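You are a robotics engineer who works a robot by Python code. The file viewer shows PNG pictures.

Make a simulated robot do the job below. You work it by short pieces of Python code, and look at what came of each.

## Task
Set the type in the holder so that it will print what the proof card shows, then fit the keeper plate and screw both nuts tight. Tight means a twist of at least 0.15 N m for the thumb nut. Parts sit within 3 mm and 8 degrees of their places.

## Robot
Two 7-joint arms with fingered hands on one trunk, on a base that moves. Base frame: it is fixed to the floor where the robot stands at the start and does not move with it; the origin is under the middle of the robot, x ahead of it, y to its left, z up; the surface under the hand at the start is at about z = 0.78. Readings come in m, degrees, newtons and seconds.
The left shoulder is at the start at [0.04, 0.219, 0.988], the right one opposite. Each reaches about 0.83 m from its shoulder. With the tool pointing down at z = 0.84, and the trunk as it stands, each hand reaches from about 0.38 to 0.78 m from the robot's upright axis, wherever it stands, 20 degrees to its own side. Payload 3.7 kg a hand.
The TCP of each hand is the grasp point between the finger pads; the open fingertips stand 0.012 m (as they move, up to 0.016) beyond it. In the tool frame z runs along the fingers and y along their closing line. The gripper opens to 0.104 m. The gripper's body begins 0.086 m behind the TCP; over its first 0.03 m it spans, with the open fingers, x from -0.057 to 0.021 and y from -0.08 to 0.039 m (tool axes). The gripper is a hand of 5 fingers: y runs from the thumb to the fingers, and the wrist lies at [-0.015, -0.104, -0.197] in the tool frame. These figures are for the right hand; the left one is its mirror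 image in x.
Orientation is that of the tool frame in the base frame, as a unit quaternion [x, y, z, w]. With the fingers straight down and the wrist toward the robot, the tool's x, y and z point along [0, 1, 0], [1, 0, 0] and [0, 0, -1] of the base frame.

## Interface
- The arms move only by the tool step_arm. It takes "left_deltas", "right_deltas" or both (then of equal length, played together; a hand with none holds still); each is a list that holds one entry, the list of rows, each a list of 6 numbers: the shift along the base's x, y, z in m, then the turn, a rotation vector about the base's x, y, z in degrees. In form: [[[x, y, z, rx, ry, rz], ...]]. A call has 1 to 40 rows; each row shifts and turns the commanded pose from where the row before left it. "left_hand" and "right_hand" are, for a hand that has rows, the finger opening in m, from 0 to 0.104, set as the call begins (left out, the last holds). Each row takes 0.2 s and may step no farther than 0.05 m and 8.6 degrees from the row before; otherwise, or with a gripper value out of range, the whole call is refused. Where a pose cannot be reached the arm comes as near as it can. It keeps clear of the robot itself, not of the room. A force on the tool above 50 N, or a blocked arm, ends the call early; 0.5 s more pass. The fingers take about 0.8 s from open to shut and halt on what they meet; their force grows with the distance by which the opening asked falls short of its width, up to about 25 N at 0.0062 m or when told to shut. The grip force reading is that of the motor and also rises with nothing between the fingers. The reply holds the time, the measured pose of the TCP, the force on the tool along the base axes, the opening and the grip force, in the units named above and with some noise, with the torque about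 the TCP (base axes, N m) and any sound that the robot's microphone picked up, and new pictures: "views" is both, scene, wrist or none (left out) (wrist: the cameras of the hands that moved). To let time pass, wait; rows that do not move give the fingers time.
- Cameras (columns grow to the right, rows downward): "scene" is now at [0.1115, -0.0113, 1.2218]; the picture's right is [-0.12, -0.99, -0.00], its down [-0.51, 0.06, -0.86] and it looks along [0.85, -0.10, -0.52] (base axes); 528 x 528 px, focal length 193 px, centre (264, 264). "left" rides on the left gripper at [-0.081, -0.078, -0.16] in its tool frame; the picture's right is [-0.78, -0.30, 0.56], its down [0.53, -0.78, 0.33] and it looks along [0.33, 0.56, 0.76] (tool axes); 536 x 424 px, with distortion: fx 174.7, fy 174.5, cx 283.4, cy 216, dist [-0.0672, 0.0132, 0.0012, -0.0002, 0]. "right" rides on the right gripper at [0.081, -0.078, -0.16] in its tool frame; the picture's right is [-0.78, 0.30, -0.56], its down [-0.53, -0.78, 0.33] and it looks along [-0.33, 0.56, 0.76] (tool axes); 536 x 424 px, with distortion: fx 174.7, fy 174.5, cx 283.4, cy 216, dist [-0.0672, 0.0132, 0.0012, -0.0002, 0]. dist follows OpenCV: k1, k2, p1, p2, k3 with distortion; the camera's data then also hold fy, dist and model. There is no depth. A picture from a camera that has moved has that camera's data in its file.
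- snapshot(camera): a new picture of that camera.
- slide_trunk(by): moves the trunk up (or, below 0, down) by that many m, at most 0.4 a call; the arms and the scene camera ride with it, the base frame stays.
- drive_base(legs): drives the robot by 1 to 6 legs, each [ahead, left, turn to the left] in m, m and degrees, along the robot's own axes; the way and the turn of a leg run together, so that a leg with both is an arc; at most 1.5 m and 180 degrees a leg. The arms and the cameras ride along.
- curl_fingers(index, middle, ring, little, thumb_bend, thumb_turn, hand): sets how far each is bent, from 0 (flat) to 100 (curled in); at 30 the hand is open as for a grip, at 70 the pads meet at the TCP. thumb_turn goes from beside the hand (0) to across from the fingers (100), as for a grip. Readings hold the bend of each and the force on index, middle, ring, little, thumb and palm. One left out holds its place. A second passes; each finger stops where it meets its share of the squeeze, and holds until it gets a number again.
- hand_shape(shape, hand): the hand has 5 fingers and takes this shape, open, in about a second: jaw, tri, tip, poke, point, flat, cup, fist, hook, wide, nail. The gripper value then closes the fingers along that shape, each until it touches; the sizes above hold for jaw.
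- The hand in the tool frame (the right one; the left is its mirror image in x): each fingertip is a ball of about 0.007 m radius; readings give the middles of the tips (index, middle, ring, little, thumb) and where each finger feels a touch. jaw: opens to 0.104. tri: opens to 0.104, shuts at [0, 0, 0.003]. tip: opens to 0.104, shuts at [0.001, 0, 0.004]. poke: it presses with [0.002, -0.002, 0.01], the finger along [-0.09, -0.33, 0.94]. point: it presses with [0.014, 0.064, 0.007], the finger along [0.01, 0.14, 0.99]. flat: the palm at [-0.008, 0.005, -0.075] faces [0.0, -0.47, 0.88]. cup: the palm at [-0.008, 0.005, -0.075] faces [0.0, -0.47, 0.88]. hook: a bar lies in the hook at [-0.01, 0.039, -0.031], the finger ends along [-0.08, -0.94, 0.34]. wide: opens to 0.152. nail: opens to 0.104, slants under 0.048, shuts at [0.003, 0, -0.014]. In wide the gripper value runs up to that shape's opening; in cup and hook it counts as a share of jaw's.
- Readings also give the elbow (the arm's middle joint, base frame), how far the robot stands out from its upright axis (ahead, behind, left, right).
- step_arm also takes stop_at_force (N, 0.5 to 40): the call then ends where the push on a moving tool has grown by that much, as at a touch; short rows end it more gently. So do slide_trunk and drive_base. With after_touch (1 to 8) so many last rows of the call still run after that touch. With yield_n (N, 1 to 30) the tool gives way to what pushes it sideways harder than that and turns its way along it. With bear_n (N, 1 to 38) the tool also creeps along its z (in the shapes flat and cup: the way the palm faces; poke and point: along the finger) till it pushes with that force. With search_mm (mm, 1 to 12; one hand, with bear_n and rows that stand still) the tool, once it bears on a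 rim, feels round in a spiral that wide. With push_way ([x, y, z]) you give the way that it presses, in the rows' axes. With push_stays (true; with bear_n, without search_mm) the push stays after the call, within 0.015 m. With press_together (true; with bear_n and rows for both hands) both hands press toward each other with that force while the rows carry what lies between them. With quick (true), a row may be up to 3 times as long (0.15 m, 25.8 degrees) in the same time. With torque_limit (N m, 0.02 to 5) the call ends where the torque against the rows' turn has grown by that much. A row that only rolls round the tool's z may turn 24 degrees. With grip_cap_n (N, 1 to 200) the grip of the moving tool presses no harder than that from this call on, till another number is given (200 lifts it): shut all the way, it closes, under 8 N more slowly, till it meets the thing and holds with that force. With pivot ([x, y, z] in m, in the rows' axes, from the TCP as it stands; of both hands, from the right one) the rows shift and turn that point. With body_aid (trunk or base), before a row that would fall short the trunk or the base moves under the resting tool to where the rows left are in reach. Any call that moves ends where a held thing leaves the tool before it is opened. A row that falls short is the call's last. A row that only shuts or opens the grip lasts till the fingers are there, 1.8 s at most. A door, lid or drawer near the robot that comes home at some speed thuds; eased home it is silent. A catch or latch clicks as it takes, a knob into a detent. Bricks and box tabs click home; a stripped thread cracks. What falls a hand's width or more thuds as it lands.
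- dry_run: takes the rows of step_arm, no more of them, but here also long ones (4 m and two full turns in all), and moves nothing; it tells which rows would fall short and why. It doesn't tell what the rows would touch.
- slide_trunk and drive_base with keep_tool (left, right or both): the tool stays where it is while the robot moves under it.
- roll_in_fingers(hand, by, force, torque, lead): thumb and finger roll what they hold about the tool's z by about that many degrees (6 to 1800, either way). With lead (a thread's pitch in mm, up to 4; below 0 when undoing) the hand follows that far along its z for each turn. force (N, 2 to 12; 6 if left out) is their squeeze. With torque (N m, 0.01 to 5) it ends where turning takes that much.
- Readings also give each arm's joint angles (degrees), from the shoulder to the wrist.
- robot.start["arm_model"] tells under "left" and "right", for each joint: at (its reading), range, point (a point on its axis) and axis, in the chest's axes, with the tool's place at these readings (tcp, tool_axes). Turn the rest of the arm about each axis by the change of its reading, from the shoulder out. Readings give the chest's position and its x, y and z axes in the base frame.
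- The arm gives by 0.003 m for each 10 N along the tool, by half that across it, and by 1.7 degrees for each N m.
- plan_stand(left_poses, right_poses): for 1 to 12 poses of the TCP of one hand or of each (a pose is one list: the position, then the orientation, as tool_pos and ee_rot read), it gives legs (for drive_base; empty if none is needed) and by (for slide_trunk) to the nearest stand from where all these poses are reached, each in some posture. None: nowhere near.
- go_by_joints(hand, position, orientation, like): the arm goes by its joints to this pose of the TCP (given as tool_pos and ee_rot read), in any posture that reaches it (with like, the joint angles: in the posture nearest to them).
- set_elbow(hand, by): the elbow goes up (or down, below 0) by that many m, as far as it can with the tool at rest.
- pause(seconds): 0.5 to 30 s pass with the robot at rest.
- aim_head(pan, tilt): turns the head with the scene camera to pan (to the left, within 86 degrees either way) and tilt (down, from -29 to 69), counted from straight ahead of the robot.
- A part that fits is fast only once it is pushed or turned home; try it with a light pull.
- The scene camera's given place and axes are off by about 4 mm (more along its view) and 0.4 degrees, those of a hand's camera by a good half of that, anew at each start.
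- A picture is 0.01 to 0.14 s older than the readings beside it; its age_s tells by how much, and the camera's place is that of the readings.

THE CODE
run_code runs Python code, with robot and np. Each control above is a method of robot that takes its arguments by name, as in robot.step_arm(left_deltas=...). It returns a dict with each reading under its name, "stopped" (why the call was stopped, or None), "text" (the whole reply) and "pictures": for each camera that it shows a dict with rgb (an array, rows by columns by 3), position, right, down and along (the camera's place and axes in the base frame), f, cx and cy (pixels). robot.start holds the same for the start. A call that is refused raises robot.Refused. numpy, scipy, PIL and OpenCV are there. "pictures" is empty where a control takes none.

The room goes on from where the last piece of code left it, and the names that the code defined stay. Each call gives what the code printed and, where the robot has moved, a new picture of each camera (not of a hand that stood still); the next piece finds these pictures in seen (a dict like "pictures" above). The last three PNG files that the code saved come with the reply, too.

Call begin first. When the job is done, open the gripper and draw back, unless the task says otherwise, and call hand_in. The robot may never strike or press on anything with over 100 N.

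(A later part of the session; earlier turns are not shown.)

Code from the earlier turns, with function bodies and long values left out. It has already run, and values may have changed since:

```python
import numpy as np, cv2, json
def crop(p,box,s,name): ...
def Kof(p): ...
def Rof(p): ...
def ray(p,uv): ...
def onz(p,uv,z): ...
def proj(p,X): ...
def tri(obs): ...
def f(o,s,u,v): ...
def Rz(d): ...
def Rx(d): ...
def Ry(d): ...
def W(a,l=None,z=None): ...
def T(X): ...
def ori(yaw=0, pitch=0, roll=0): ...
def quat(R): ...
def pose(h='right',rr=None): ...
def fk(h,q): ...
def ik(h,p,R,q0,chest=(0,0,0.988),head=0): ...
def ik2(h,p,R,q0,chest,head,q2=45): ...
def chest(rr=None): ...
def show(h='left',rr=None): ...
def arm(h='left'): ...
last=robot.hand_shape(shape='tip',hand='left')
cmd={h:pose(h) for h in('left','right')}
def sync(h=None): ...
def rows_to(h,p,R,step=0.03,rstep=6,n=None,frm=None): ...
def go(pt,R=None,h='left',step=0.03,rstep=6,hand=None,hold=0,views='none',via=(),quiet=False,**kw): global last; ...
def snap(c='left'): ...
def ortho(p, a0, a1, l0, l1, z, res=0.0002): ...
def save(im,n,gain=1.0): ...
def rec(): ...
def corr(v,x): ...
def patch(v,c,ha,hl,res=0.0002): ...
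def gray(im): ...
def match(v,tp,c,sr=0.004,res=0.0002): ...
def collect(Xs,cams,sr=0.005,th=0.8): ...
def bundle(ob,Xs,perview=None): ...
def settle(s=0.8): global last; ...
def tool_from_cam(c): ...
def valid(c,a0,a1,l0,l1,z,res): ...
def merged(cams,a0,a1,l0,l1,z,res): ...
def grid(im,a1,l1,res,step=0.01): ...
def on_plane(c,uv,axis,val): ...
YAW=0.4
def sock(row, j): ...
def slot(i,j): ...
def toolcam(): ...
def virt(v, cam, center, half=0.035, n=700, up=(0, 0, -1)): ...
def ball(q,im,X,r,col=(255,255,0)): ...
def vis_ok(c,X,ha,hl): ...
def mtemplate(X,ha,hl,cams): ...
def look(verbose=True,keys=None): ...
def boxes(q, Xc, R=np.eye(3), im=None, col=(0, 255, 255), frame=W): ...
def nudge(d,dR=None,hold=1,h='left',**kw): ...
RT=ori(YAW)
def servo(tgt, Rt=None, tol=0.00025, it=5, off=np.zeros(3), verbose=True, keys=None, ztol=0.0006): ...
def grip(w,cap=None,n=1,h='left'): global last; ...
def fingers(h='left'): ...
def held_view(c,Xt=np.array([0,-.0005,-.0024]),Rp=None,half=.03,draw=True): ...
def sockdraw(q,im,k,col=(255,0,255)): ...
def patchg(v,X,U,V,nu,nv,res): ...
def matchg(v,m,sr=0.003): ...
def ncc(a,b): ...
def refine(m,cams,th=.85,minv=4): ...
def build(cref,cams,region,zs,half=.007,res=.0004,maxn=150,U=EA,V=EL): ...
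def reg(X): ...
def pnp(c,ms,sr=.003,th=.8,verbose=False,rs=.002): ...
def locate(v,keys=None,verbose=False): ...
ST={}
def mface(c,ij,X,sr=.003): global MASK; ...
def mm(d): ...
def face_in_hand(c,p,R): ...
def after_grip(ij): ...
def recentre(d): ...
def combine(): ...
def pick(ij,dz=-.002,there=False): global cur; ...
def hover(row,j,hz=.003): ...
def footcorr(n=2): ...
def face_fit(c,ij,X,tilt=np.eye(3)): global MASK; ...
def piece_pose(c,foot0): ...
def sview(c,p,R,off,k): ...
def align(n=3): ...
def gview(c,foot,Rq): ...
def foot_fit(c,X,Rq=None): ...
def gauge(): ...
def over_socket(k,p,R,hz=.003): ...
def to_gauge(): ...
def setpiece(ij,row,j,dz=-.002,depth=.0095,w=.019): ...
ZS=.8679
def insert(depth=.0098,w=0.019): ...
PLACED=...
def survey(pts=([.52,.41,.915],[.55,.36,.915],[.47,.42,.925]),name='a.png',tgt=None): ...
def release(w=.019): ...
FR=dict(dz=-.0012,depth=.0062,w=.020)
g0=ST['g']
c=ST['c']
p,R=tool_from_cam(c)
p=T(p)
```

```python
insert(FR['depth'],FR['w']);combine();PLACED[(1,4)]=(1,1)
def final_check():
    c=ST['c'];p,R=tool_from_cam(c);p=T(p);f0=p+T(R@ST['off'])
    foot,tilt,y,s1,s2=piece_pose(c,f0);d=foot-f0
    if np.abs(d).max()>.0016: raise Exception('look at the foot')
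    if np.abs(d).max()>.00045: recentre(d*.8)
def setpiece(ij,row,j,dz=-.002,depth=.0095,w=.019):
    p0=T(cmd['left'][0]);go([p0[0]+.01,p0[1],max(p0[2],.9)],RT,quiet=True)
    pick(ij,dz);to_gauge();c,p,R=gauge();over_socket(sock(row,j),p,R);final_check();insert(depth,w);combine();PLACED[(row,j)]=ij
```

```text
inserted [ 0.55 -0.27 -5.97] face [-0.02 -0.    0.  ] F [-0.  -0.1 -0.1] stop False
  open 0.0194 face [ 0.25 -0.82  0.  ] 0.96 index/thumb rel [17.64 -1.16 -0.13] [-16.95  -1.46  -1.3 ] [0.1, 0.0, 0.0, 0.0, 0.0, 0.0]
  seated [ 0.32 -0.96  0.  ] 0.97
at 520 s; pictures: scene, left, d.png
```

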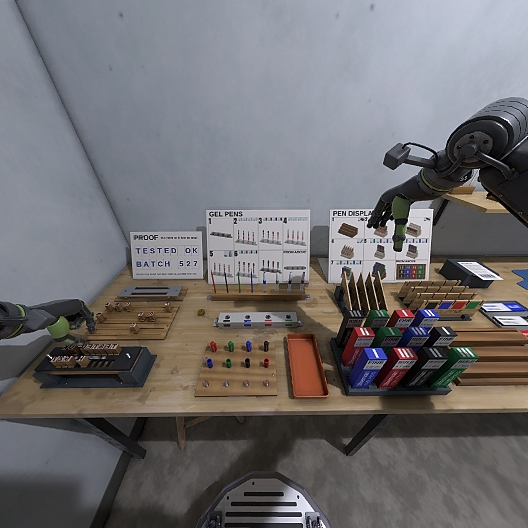

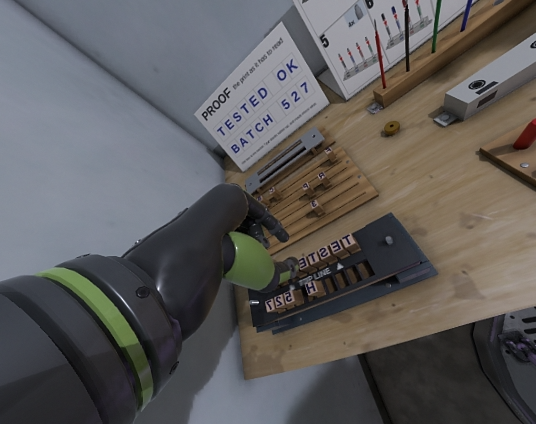

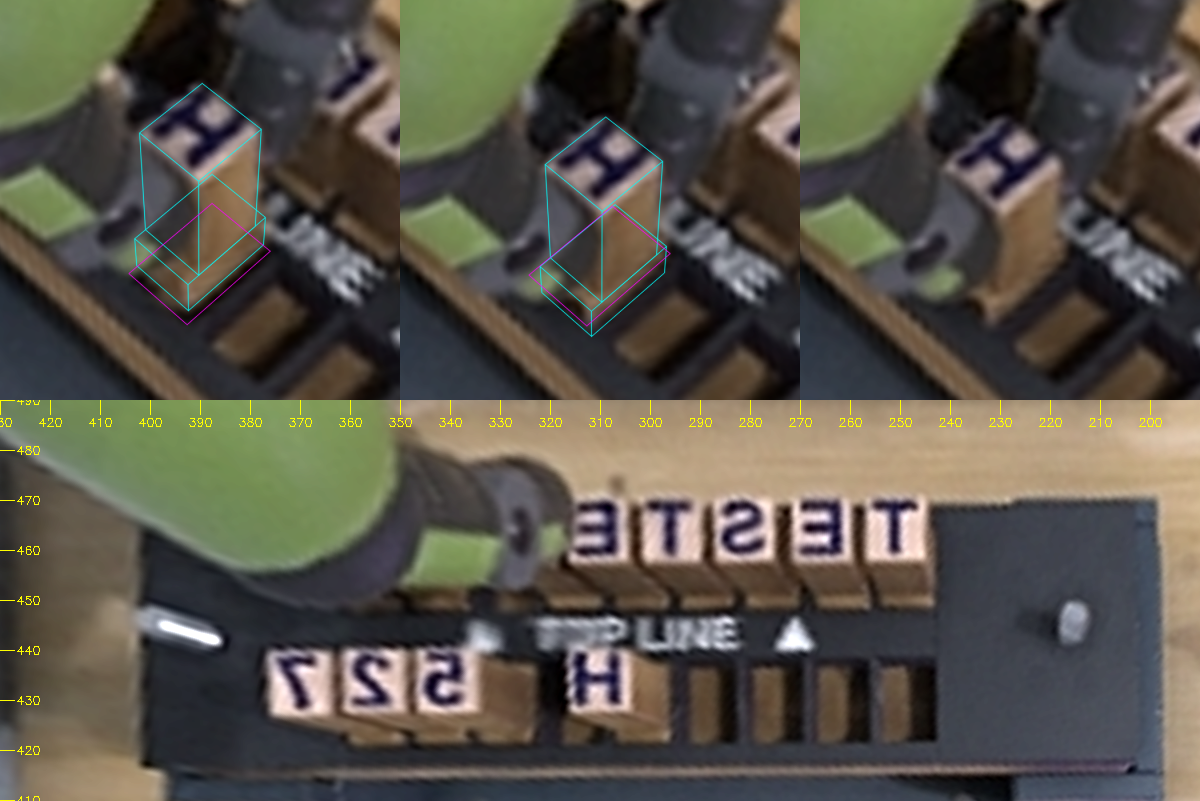

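```python
setpiece((0,2),1,5,**FR)
```

```text
face C [0.06 0.   0.  ] 0.98
  pregrasp err [ 0.29  0.37 -0.47] tips [0.0006, 0.0181, 0.0038] [0.0005, -0.0198, 0.0027] elbow [0.255 0.365 0.966]
  w 0.0103 g 7.5 ff [7.1, 0.0, 0.1, 0.0, 6.6, 0.1] tips [-0.0009, 0.0087, 0.0045] [-0.0001, -0.0141, 0.0022] F [ 0.3 -0.5 -0.7] {'left_touch': [[-0.0012, 0.0058, 0.0045], None, None, None, [0.0, -0.0086, 0.0016]]}
  face after grip [-1.44  0.05  0.  ] 0.97
  piece: foot shift [-0.7  0.1  0. ] lean a,l [-0.2 -0.2] yaw 0.9 scores 0.97 22.5
  foot - socket [-0.3   0.06  3.11]
  piece: foot shift [-1.2 -0.3  0. ] lean a,l [2.  0.3] yaw 3.3 scores 0.96 19.4
  foot - socket [ 0.08 -0.05  3.02]
  inserted [ 0.49 -0.55 -6.71] face [1.18 0.13 0.  ] F [-0.5  0.2  0.2] stop False
  upright by [-1.67  0.42]
  open 0.019 face [ 0.53 -0.73  0.  ] 0.98 index/thumb rel [16.69  0.44 -0.52] [-17.8   -0.22  -0.1 ] [0.1, 0.0, 0.0, 0.0, 0.0, 0.1]
  seated [ 0.55 -0.79  0.  ] 0.98
at 551 s; pictures: scene, left, d.png
```

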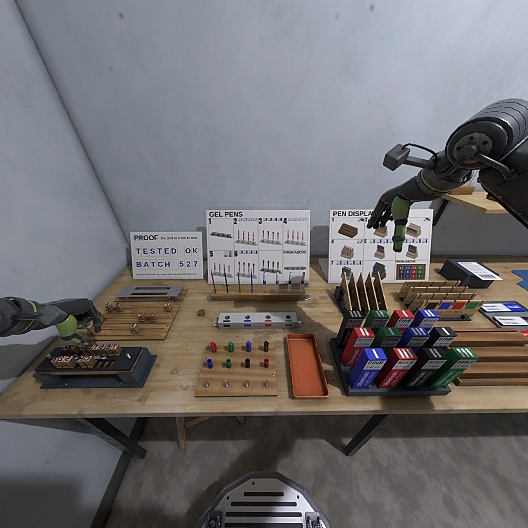

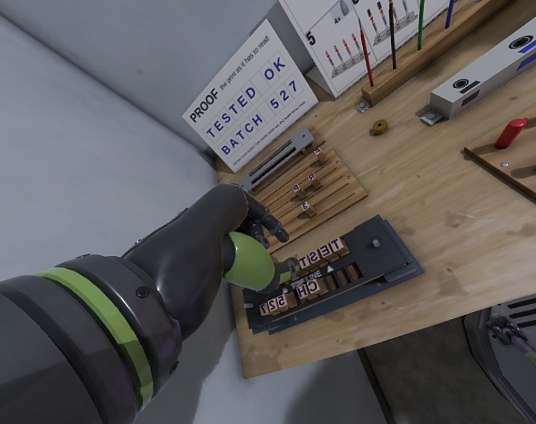

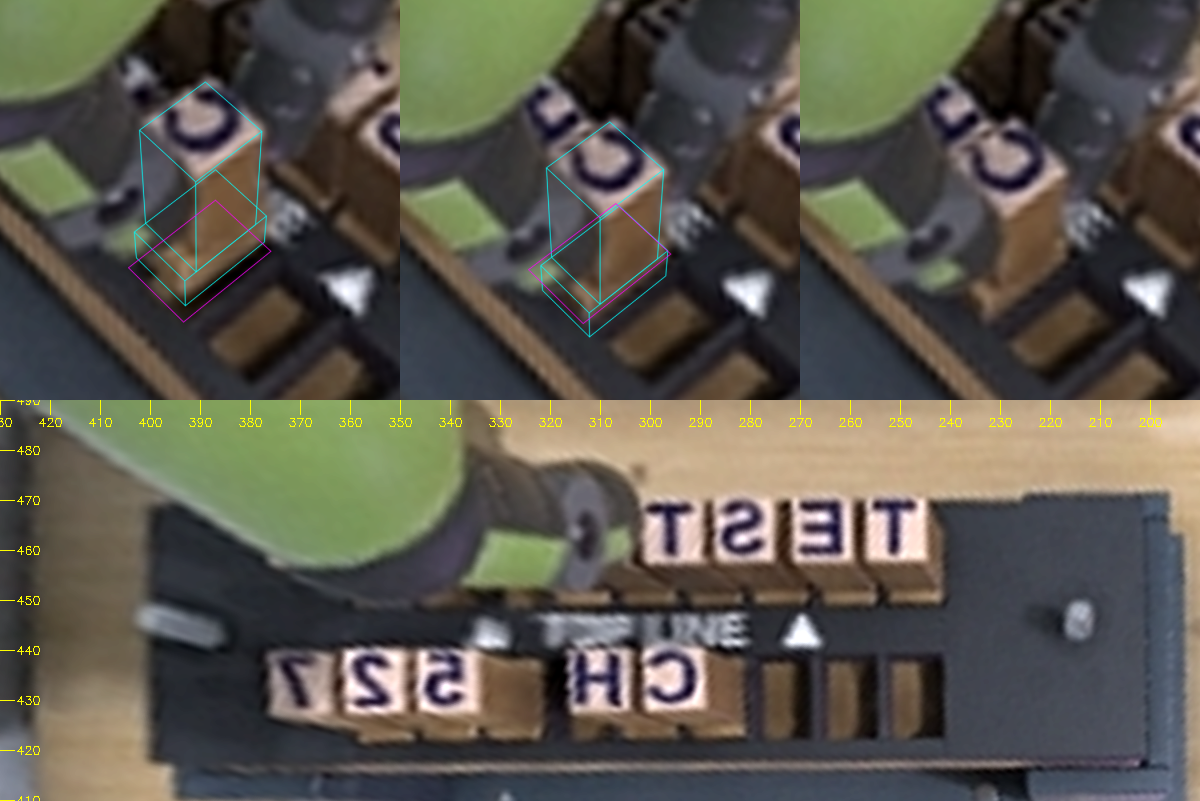

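```python
setpiece((2,0),1,6,**FR)
```

```text
face T [0.21 0.01 0.  ] 0.95
  pregrasp err [ 0.4   0.1  -0.31] tips [0.0001, 0.0183, 0.0039] [0.0004, -0.0187, 0.0039] elbow [0.168 0.411 1.038]
  w 0.0097 g 7.5 ff [6.3, 0.1, 0.0, 0.1, 6.3, 0.0] tips [-0.0007, 0.0103, 0.004] [-0.0001, -0.0134, 0.0034] F [ 0.3 -0.4 -0.4] {'left_touch': [[-0.0012, 0.0061, 0.0037], None, None, None, [-0.0007, -0.0061, 0.0037]]}
  face after grip [-0.29  0.01  0.  ] 0.96
  piece: foot shift [-1.2 -0.7  0. ] lean a,l [ 1.3 -0.6] yaw 2.7 scores 0.94 22.2
  piece: foot shift [0.  0.1 0. ] lean a,l [ 0.1 -0.1] yaw -0.5 scores 0.95 23.5
  foot - socket [-0.23 -0.26  2.58]
  piece: foot shift [-1.2  0.4  0. ] lean a,l [ 2.8 -0.3] yaw -1.9 scores 0.96 16.9
  foot - socket [-0.21 -0.18  3.49]
  inserted [-0.58  0.09 -6.53] face [ 1.32 -0.15  0.  ] F [ 0.5  0.1 -0.2] stop False
  open 0.0185 face [ 0.1  -0.81  0.  ] 0.95 index/thumb rel [16.96 -1.34 -1.56] [-18.03   0.18  -1.05] [0.1, 0.0, 0.1, 0.0, 0.0, 0.0]
  seated [ 0.22 -0.94  0.  ] 0.98
at 583 s; pictures: scene, left, d.png
```

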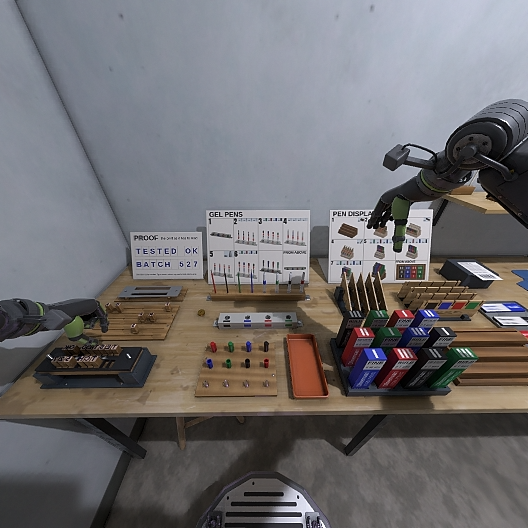

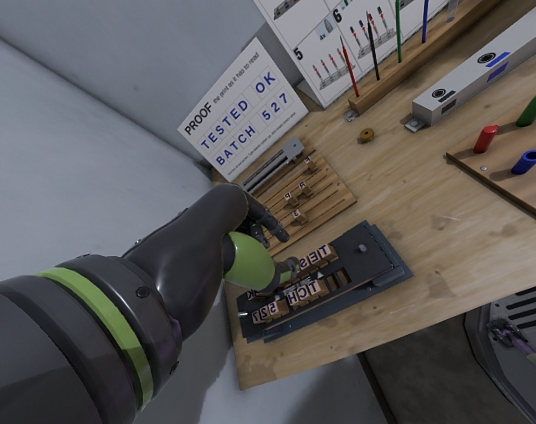

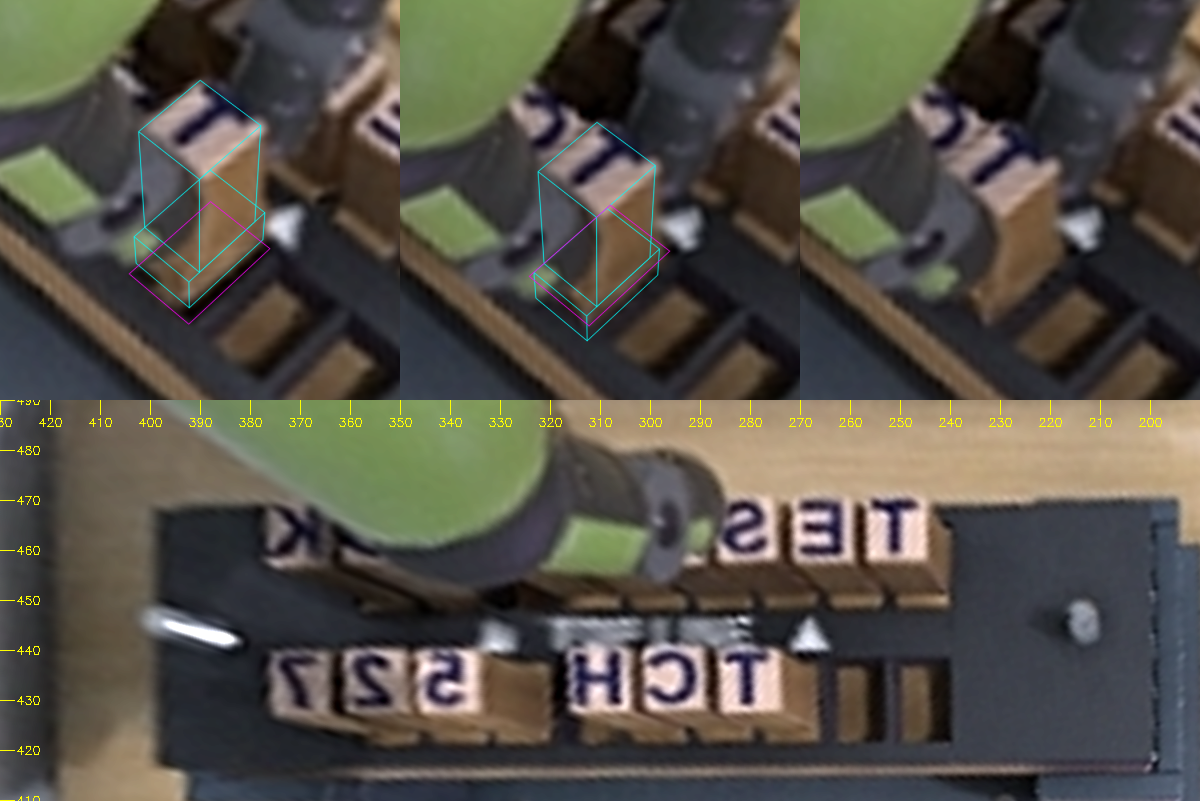

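```python
setpiece((0,0),1,7,**FR)
```

```text
face A [ 0.09 -0.14  0.  ] 0.95
  pregrasp err [ 0.65  0.1  -0.5 ] tips [0.0, 0.0174, 0.003] [-0.0006, -0.0183, 0.0034] elbow [0.263 0.364 0.98 ]
  w 0.0122 g 7.2 ff [5.8, 0.1, 0.0, 0.1, 5.8, 0.0] tips [-0.0014, 0.0127, 0.0027] [-0.0003, -0.0111, 0.0022] F [0.4 0.  0.4] {'left_touch': [[-0.0011, 0.0069, 0.003], None, None, None, [-0.0008, -0.0066, 0.0026]]}
  face after grip [0.99 0.13 0.  ] 0.94
  piece: foot shift [0.6 0.6 0. ] lean a,l [ 0.7 -1.1] yaw 0.0 scores 0.95 22.5
  foot - socket [0.06 0.23 2.62]
  piece: foot shift [-0.8  0.2  0. ] lean a,l [ 2.4 -0.8] yaw -0.9 scores 0.95 22.3
  foot - socket [-0.31 -0.12  3.27]
  inserted [-0.52 -0.22 -2.  ] face [ 0.74 -0.54  0.  ] F [ 0.   0.1 -0. ] stop True
Traceback (most recent call last):
  File "code65", line 2, in <module>
    setpiece((0,0),1,7,**FR)
    ~~~~~~~~^^^^^^^^^^^^^^^^
  File "code62", line 10, in setpiece
    pick(ij,dz);to_gauge();c,p,R=gauge();over_socket(sock(row,j),p,R);final_check();insert(depth,w);combine();PLACED[(row,j)]=ij
                                                                                    ~~~~~~^^^^^^^^^
  File "code55", line 30, in insert
    assert e[2]<-depth+.0025 and d is not None and np.abs(d).max()<.0025,'not in'
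           ^^^^^^^^^^^^^^^^^^^^^^^^^^^^^^^^^^^^^^^^^^^^^^^^^^^^^^^^^^^^^
AssertionError: not in
at 614 s; pictures: scene, left, a.png, b.png
```

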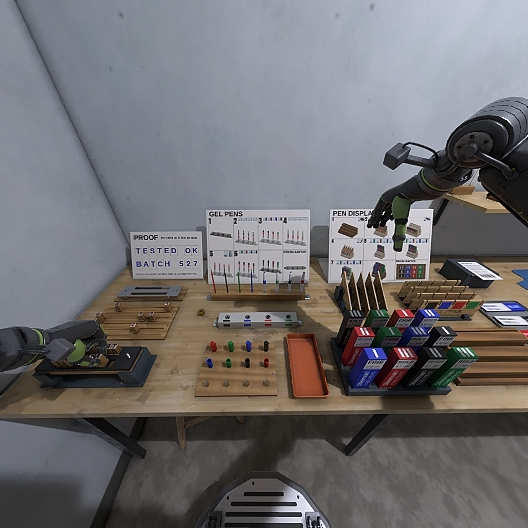

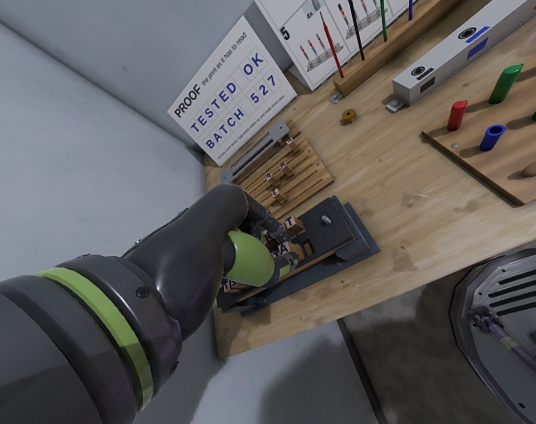

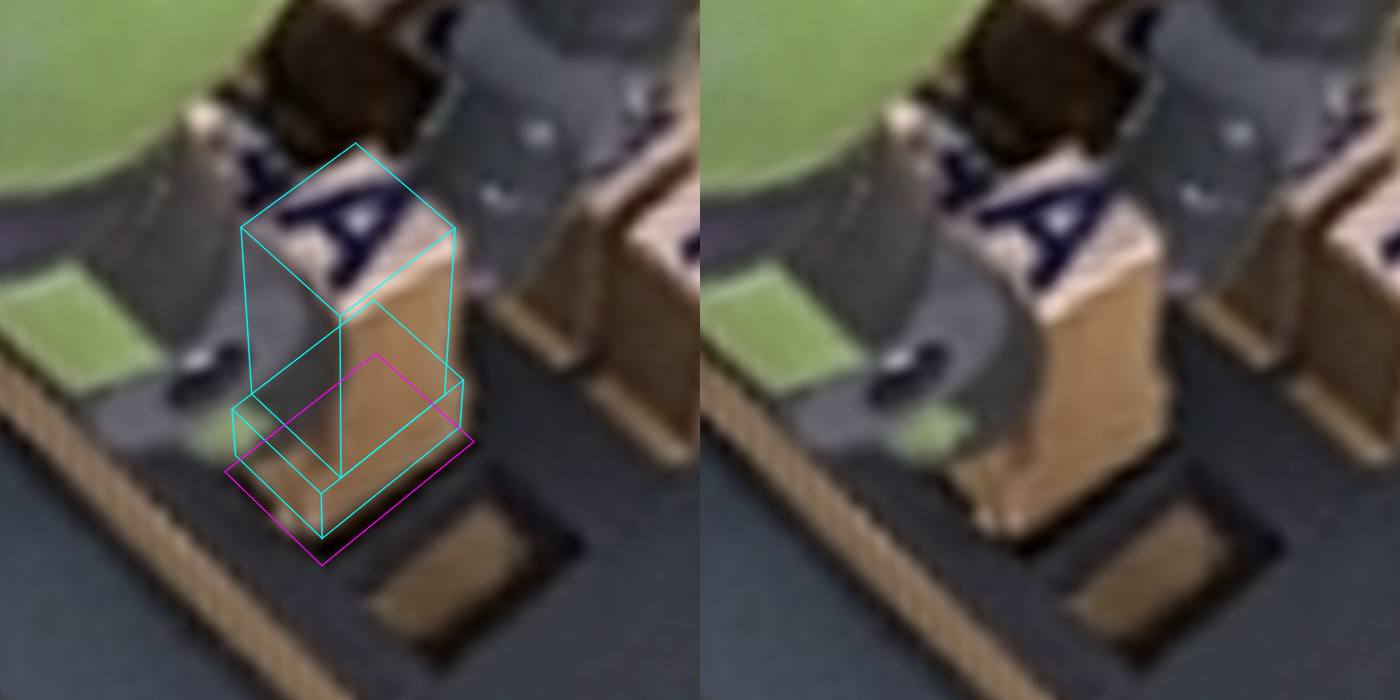

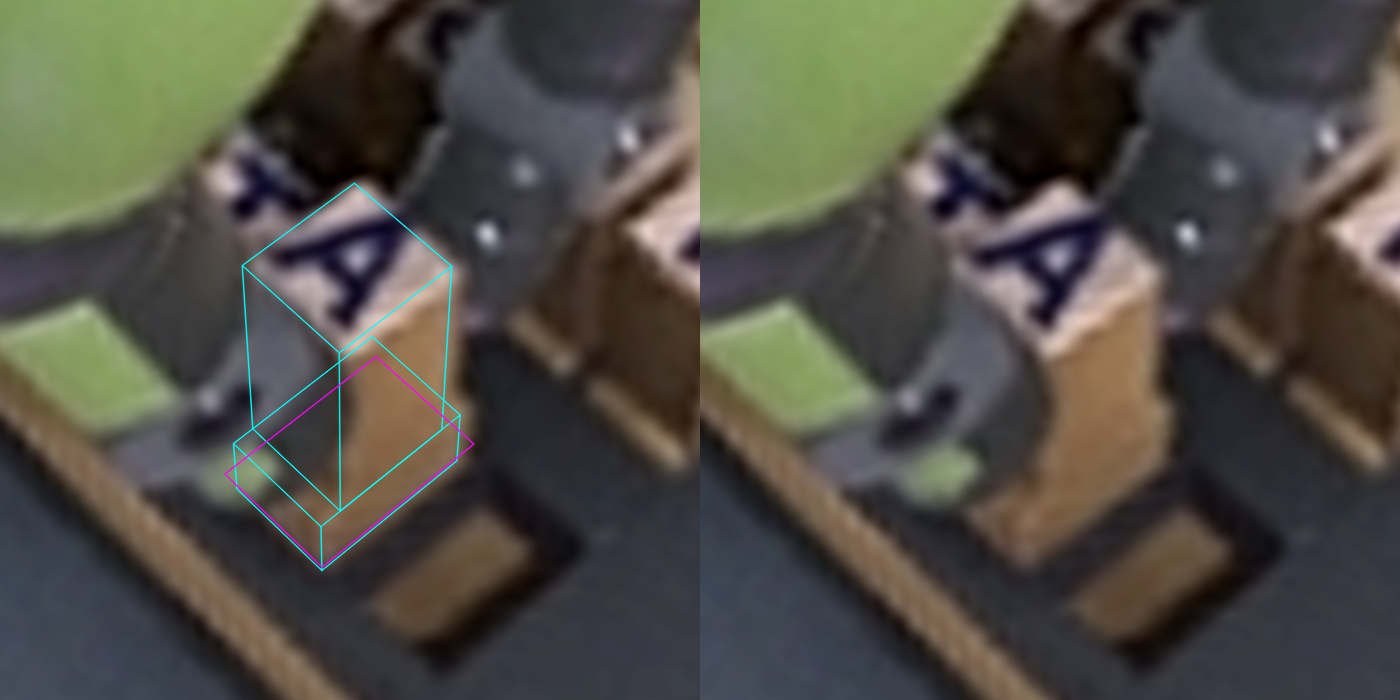

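```python
c,p,R=look(False);ST['e']=p+T(R@ST['off'])-ST['k'];print(mm(ST['e']))
insert(FR['depth'],FR['w']);combine();PLACED[(1,7)]=(0,0)
```

```text
[-0.55 -0.25 -1.93]
  inserted [-0.19 -0.91 -2.82] face [ 0.82 -0.02  0.  ] F [0.5 0.1 0.5] stop True
Traceback (most recent call last):
  File "code66", line 3, in <module>
    insert(FR['depth'],FR['w']);combine();PLACED[(1,7)]=(0,0)
    ~~~~~~^^^^^^^^^^^^^^^^^^^^^
  File "code55", line 30, in insert
    assert e[2]<-depth+.0025 and d is not None and np.abs(d).max()<.0025,'not in'
           ^^^^^^^^^^^^^^^^^^^^^^^^^^^^^^^^^^^^^^^^^^^^^^^^^^^^^^^^^^^^^
AssertionError: not in
at 615 s; pictures: scene, b.png
```

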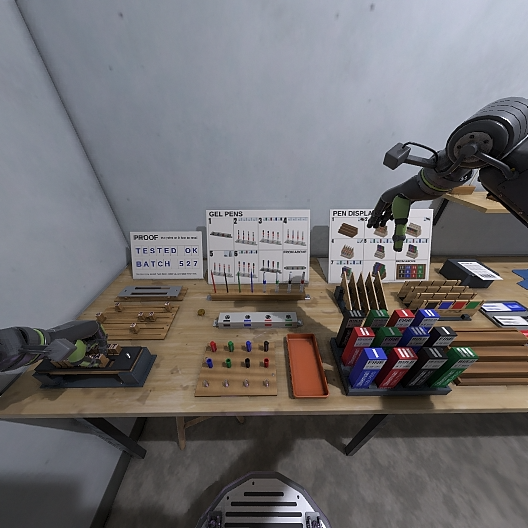

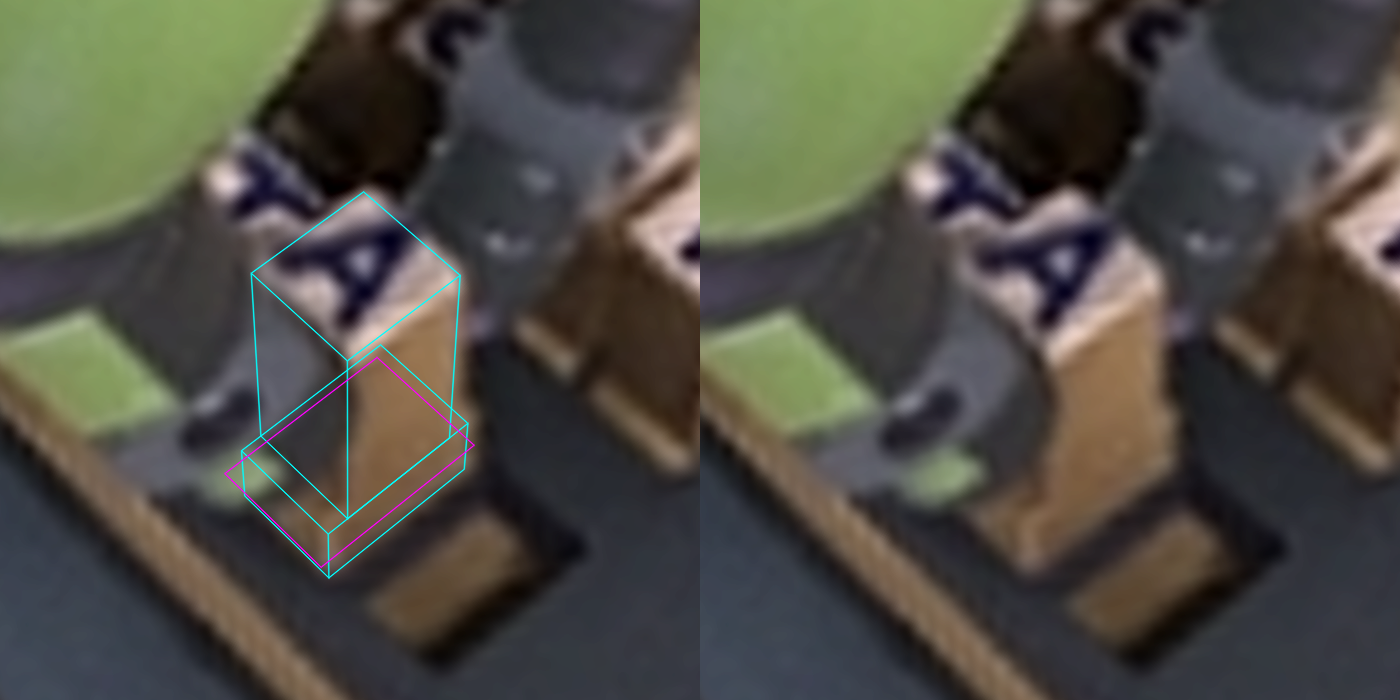

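```python
nudge([0,0,.04],step=.006);fingers()
ST['off']=ST['off']+ST['R'].T@W([-.0007,-.0007,.0014])
to_gauge();c,p,R=gauge();g0=ST['g'];print(ST['off'])
over_socket(sock(1,7),p,R);fingers()
c=ST['c'];p,R=tool_from_cam(c);p=T(p);piece_pose(c,p+T(R@ST['off']))
```

```text
w 0.0137 g 7.9 ff [5.7, 0.0, 0.0, 0.1, 5.6, 0.0] tips [-0.0006, 0.0112, 0.0031] [-0.0001, -0.012, 0.0019] F [-0.3  0.5 -0.7] {'left_touch': [[-0.0008, 0.0065, 0.0031], None, None, None, [-0.0012, -0.0064, 0.0018]]}
  piece: foot shift [0.5 0.3 0. ] lean a,l [ 0.5 -0.7] yaw -1.3 scores 0.96 22.8
[0.0005 0.0004 0.0309]
  foot - socket [ 0.22 -0.17  3.28]
  w 0.0137 g 7.6 ff [5.6, 0.1, 0.1, 0.1, 5.7, 0.0] tips [-0.0006, 0.0112, 0.0031] [-0.0001, -0.012, 0.0019] F [ 0.2 -0.2 -0.1] {'left_touch': [[-0.0019, 0.0069, 0.0026], None, None, None, [-0.0012, -0.0059, 0.0032]]}
  piece: foot shift [-0.1 -0.1  0. ] lean a,l [ 0.7 -0.6] yaw -1.7 scores 0.96 18.4
at 626 s; pictures: scene, left, a.png
```

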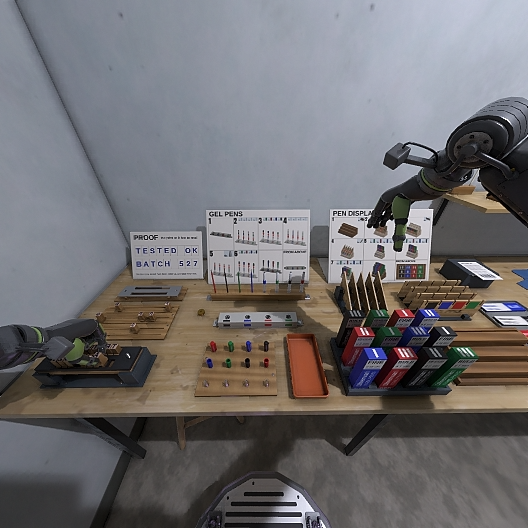

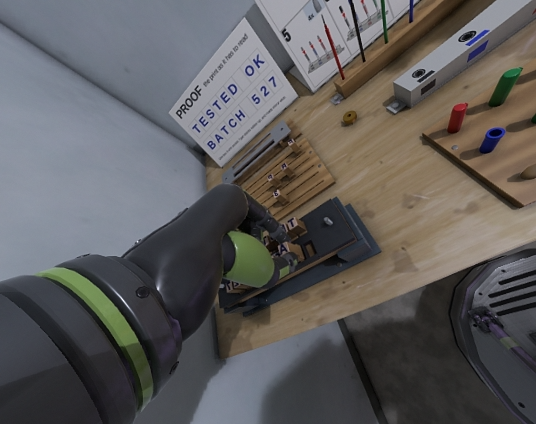

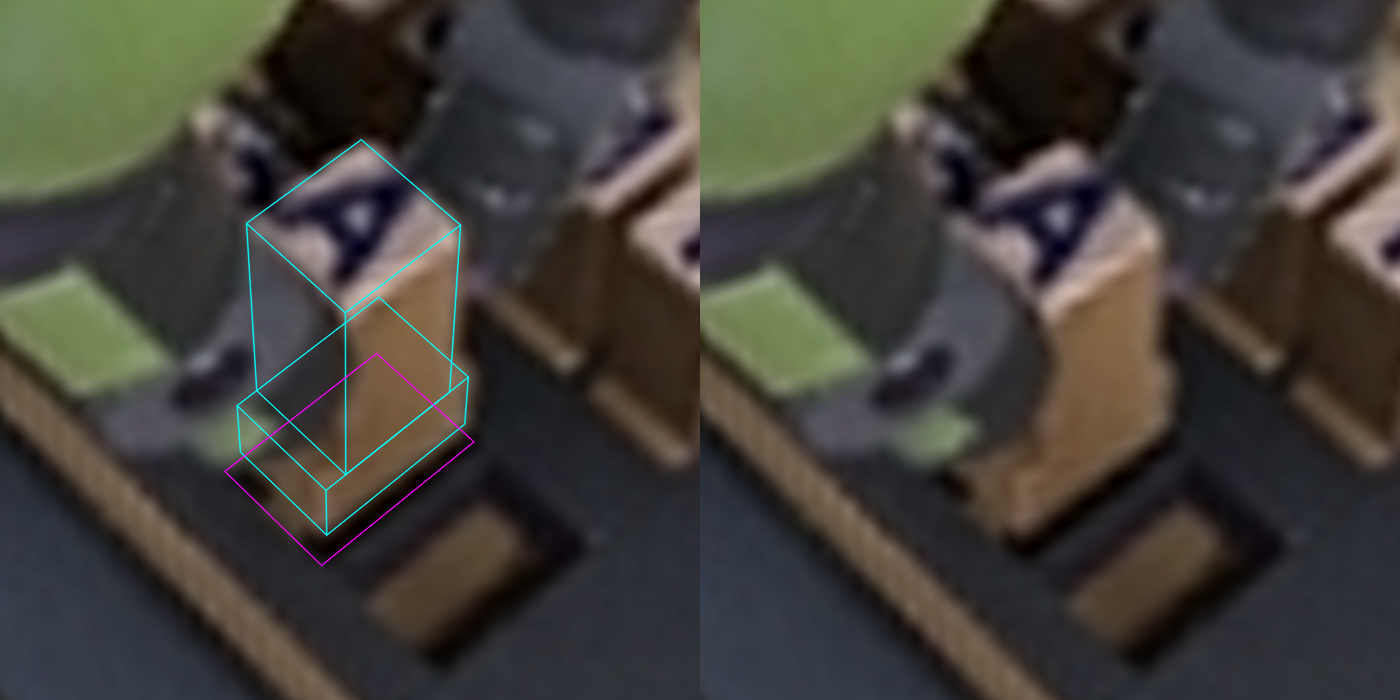

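```python
insert(FR['depth'],FR['w']);combine();PLACED[(1,7)]=(0,0)
```

```text
inserted [-0.44 -0.24 -2.19] face [ 0.69 -0.15  0.  ] F [ 1.  -0.   0.7] stop True
Traceback (most recent call last):
  File "code68", line 2, in <module>
    insert(FR['depth'],FR['w']);combine();PLACED[(1,7)]=(0,0)
    ~~~~~~^^^^^^^^^^^^^^^^^^^^^
  File "code55", line 30, in insert
    assert e[2]<-depth+.0025 and d is not None and np.abs(d).max()<.0025,'not in'
           ^^^^^^^^^^^^^^^^^^^^^^^^^^^^^^^^^^^^^^^^^^^^^^^^^^^^^^^^^^^^^
AssertionError: not in
at 628 s; pictures: scene, left, b.png
```

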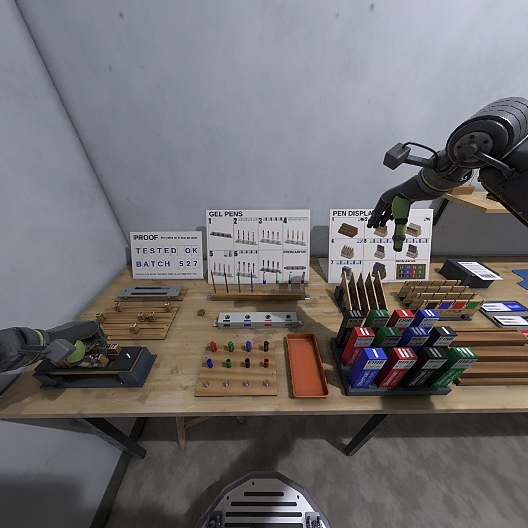

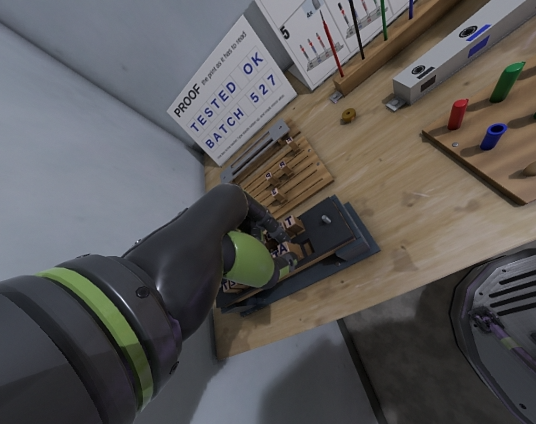

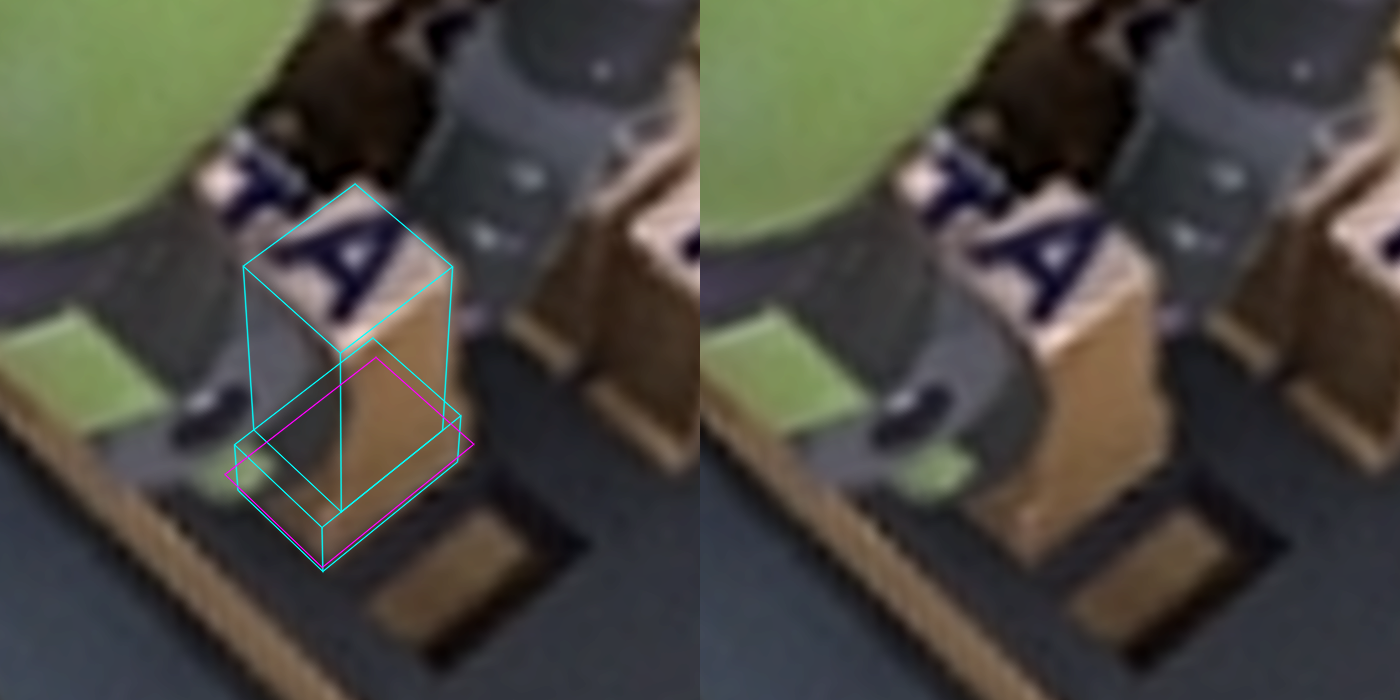

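```python
def rim_measure():
    c,p,R=look(False);k=ST['k'];f0=p+T(R@ST['off']);f0[2]=.8450
    foot,tilt,y,s1,s2=piece_pose(c,f0);print('  foot at rim - socket',mm(foot-k))
    q=virt(c,c,W(k+[0,0,.018]),half=.03,up=(0,0,1));Rq=tilt@Rz(y+YAW)
    im=boxes(q,foot+Rq@np.array([0,0,.033]),Rq);sockdraw(q,im,k);save(im,'b.png')
    return c,p,R,foot
c,p,R,foot=rim_measure()
ST['off']=R.T@W(foot-p);print(ST['off'])
nudge([0,0,.003]);settle(.5);recentre(np.zeros(3))
c=ST['c'];p,R=tool_from_cam(c);p=T(p);piece_pose(c,p+T(R@ST['off']))
```

```text
piece: foot shift [ 0.2 -0.7  0. ] lean a,l [-1.1 -1.2] yaw -2.0 scores 0.96 17.4
  foot at rim - socket [-0.27 -0.99  0.  ]
[-0.0002  0.0006  0.0287]
  foot - socket [ 0.01 -0.11  3.5 ]
  piece: foot shift [-0.2  0.7  0. ] lean a,l [-1.3 -1.6] yaw -6.6 scores 0.96 21.2
at 630 s; pictures: scene, left, b.png, a.png
```

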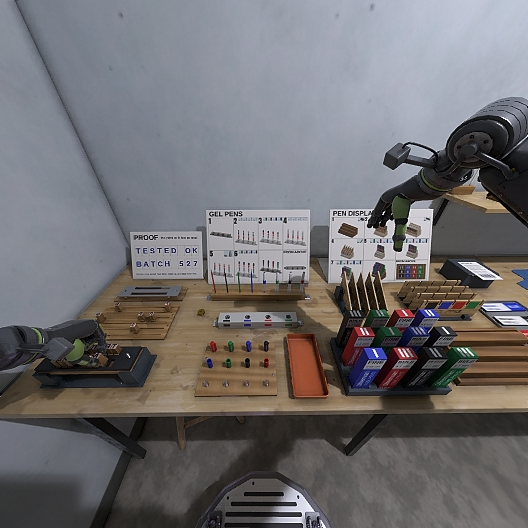

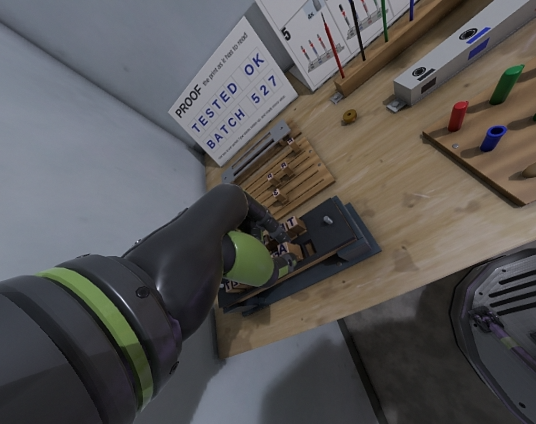

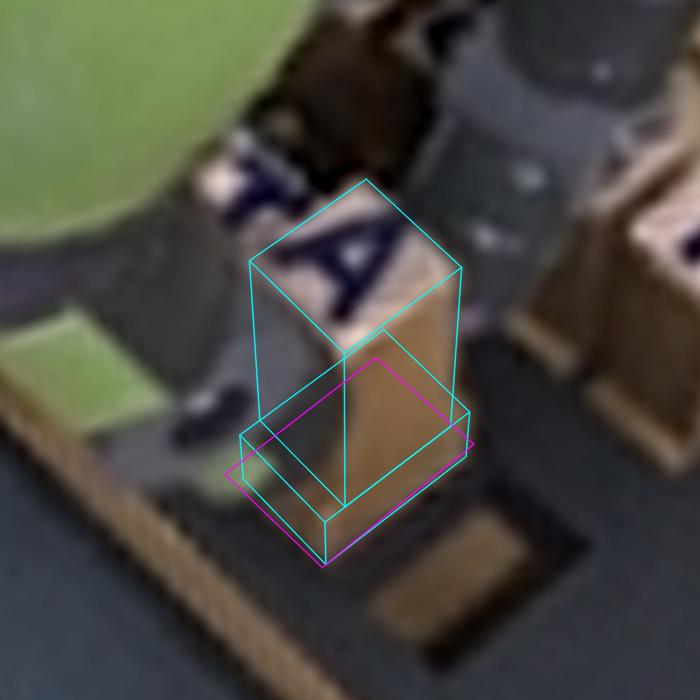

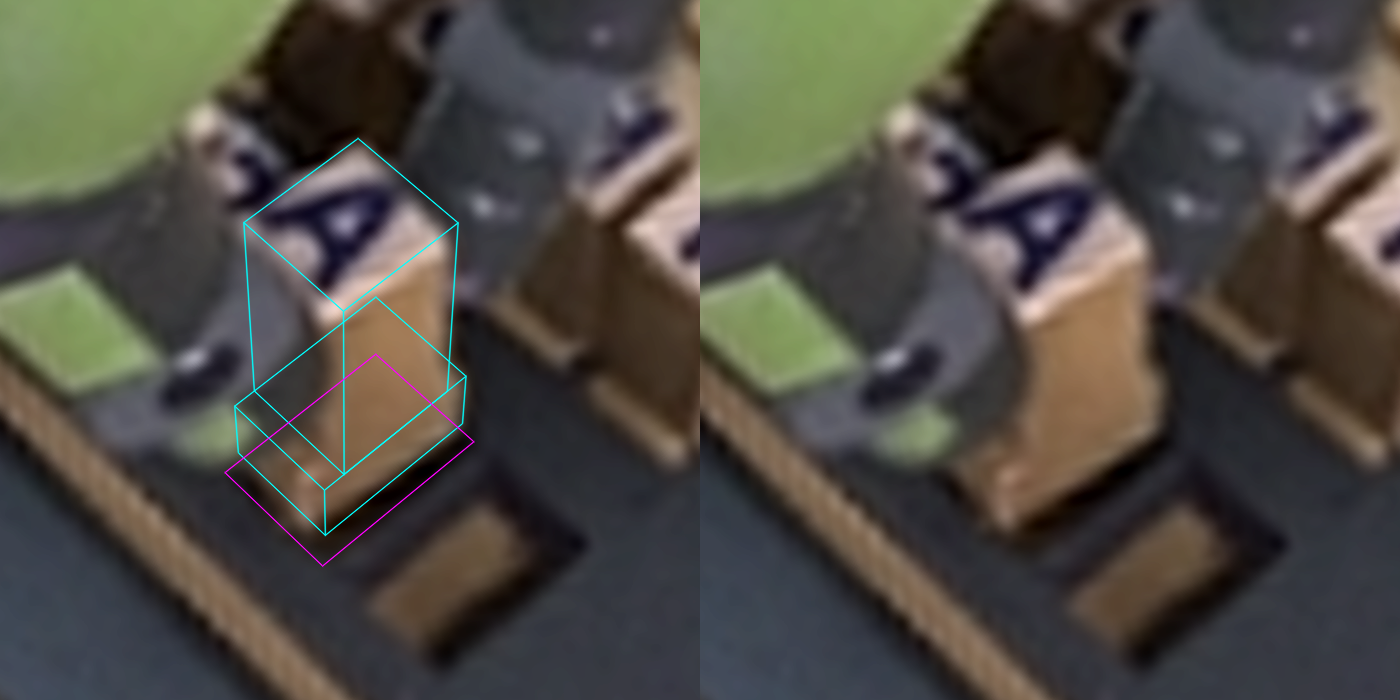

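```python
nudge([0,0,.035],step=.006);grip(0.0,cap=10,n=3);fingers()
to_gauge();c,p,R=gauge();g0=ST['g'];print(ST['off'])
over_socket(sock(1,7),p,R);fingers()
c=ST['c'];p,R=tool_from_cam(c);p=T(p);piece_pose(c,p+T(R@ST['off']))
```

```text
w 0.0104 g 9.5 ff [8.2, 0.0, 0.0, 0.1, 8.2, 0.0] tips [-0.0006, 0.0112, 0.0031] [-0.0013, -0.0113, 0.0032] F [-0.5 -0.3 -1.2] {'left_touch': [[-0.0006, 0.007, 0.0029], None, None, None, [-0.0009, -0.0063, 0.0031]]}
  piece: foot shift [ 0.  -0.6  0. ] lean a,l [-0.4 -1.4] yaw -2.2 scores 0.95 22.7
  piece: foot shift [0. 0. 0.] lean a,l [-0.3 -0. ] yaw -0.1 scores 0.95 22.1
[-0.0008  0.0005  0.0287]
  foot - socket [0.23 0.32 2.96]
  w 0.0103 g 9.9 ff [8.1, 0.0, 0.0, 0.0, 8.1, 0.1] tips [-0.001, 0.0117, 0.0025] [0.0, -0.0114, 0.0035] F [-0.3 -0.5  0.5] {'left_touch': [[-0.0019, 0.008, 0.0032], None, None, None, [-0.0006, -0.0051, 0.0033]]}
  piece: foot shift [0.1 0.  0. ] lean a,l [-0.4  0.1] yaw -0.9 scores 0.95 17.8
at 642 s; pictures: scene, a.png
```

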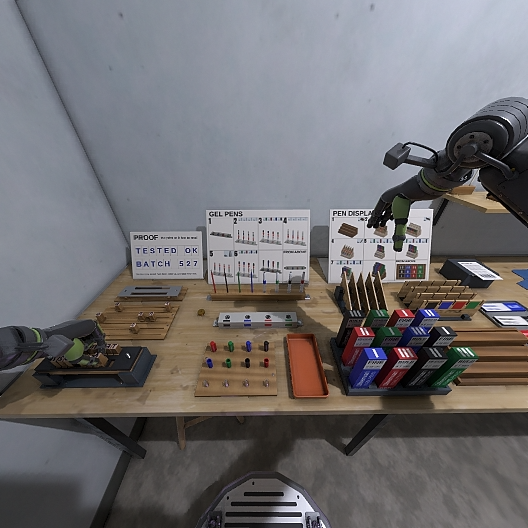

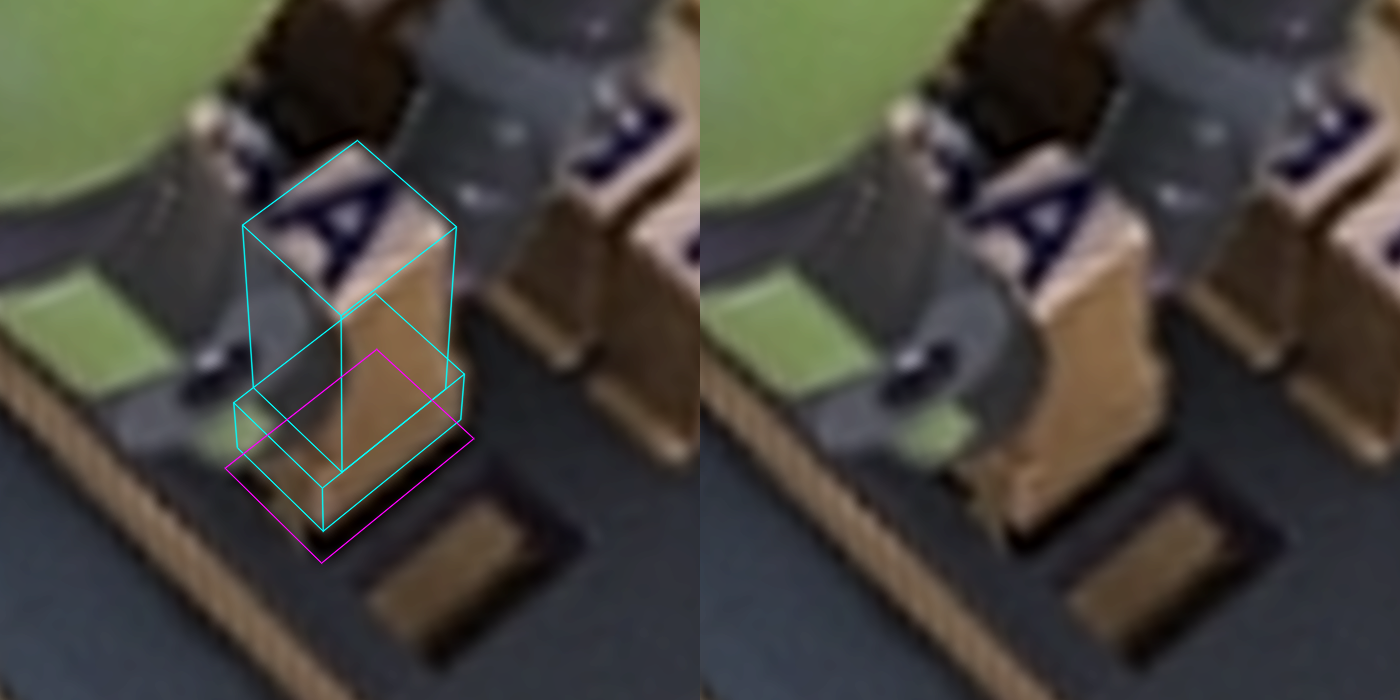

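```python
insert(.005,.018);combine();PLACED[(1,7)]=(0,0)
```

```text
inserted [0.48 0.65 0.66] face [-0.42  0.14  0.  ] F [-0.  -0.  -0.3] stop True
Traceback (most recent call last):
  File "code71", line 2, in <module>
    insert(.005,.018);combine();PLACED[(1,7)]=(0,0)
    ~~~~~~^^^^^^^^^^^
  File "code55", line 30, in insert
    assert e[2]<-depth+.0025 and d is not None and np.abs(d).max()<.0025,'not in'
           ^^^^^^^^^^^^^^^^^^^^^^^^^^^^^^^^^^^^^^^^^^^^^^^^^^^^^^^^^^^^^
AssertionError: not in
at 643 s; pictures: scene, b.png
```

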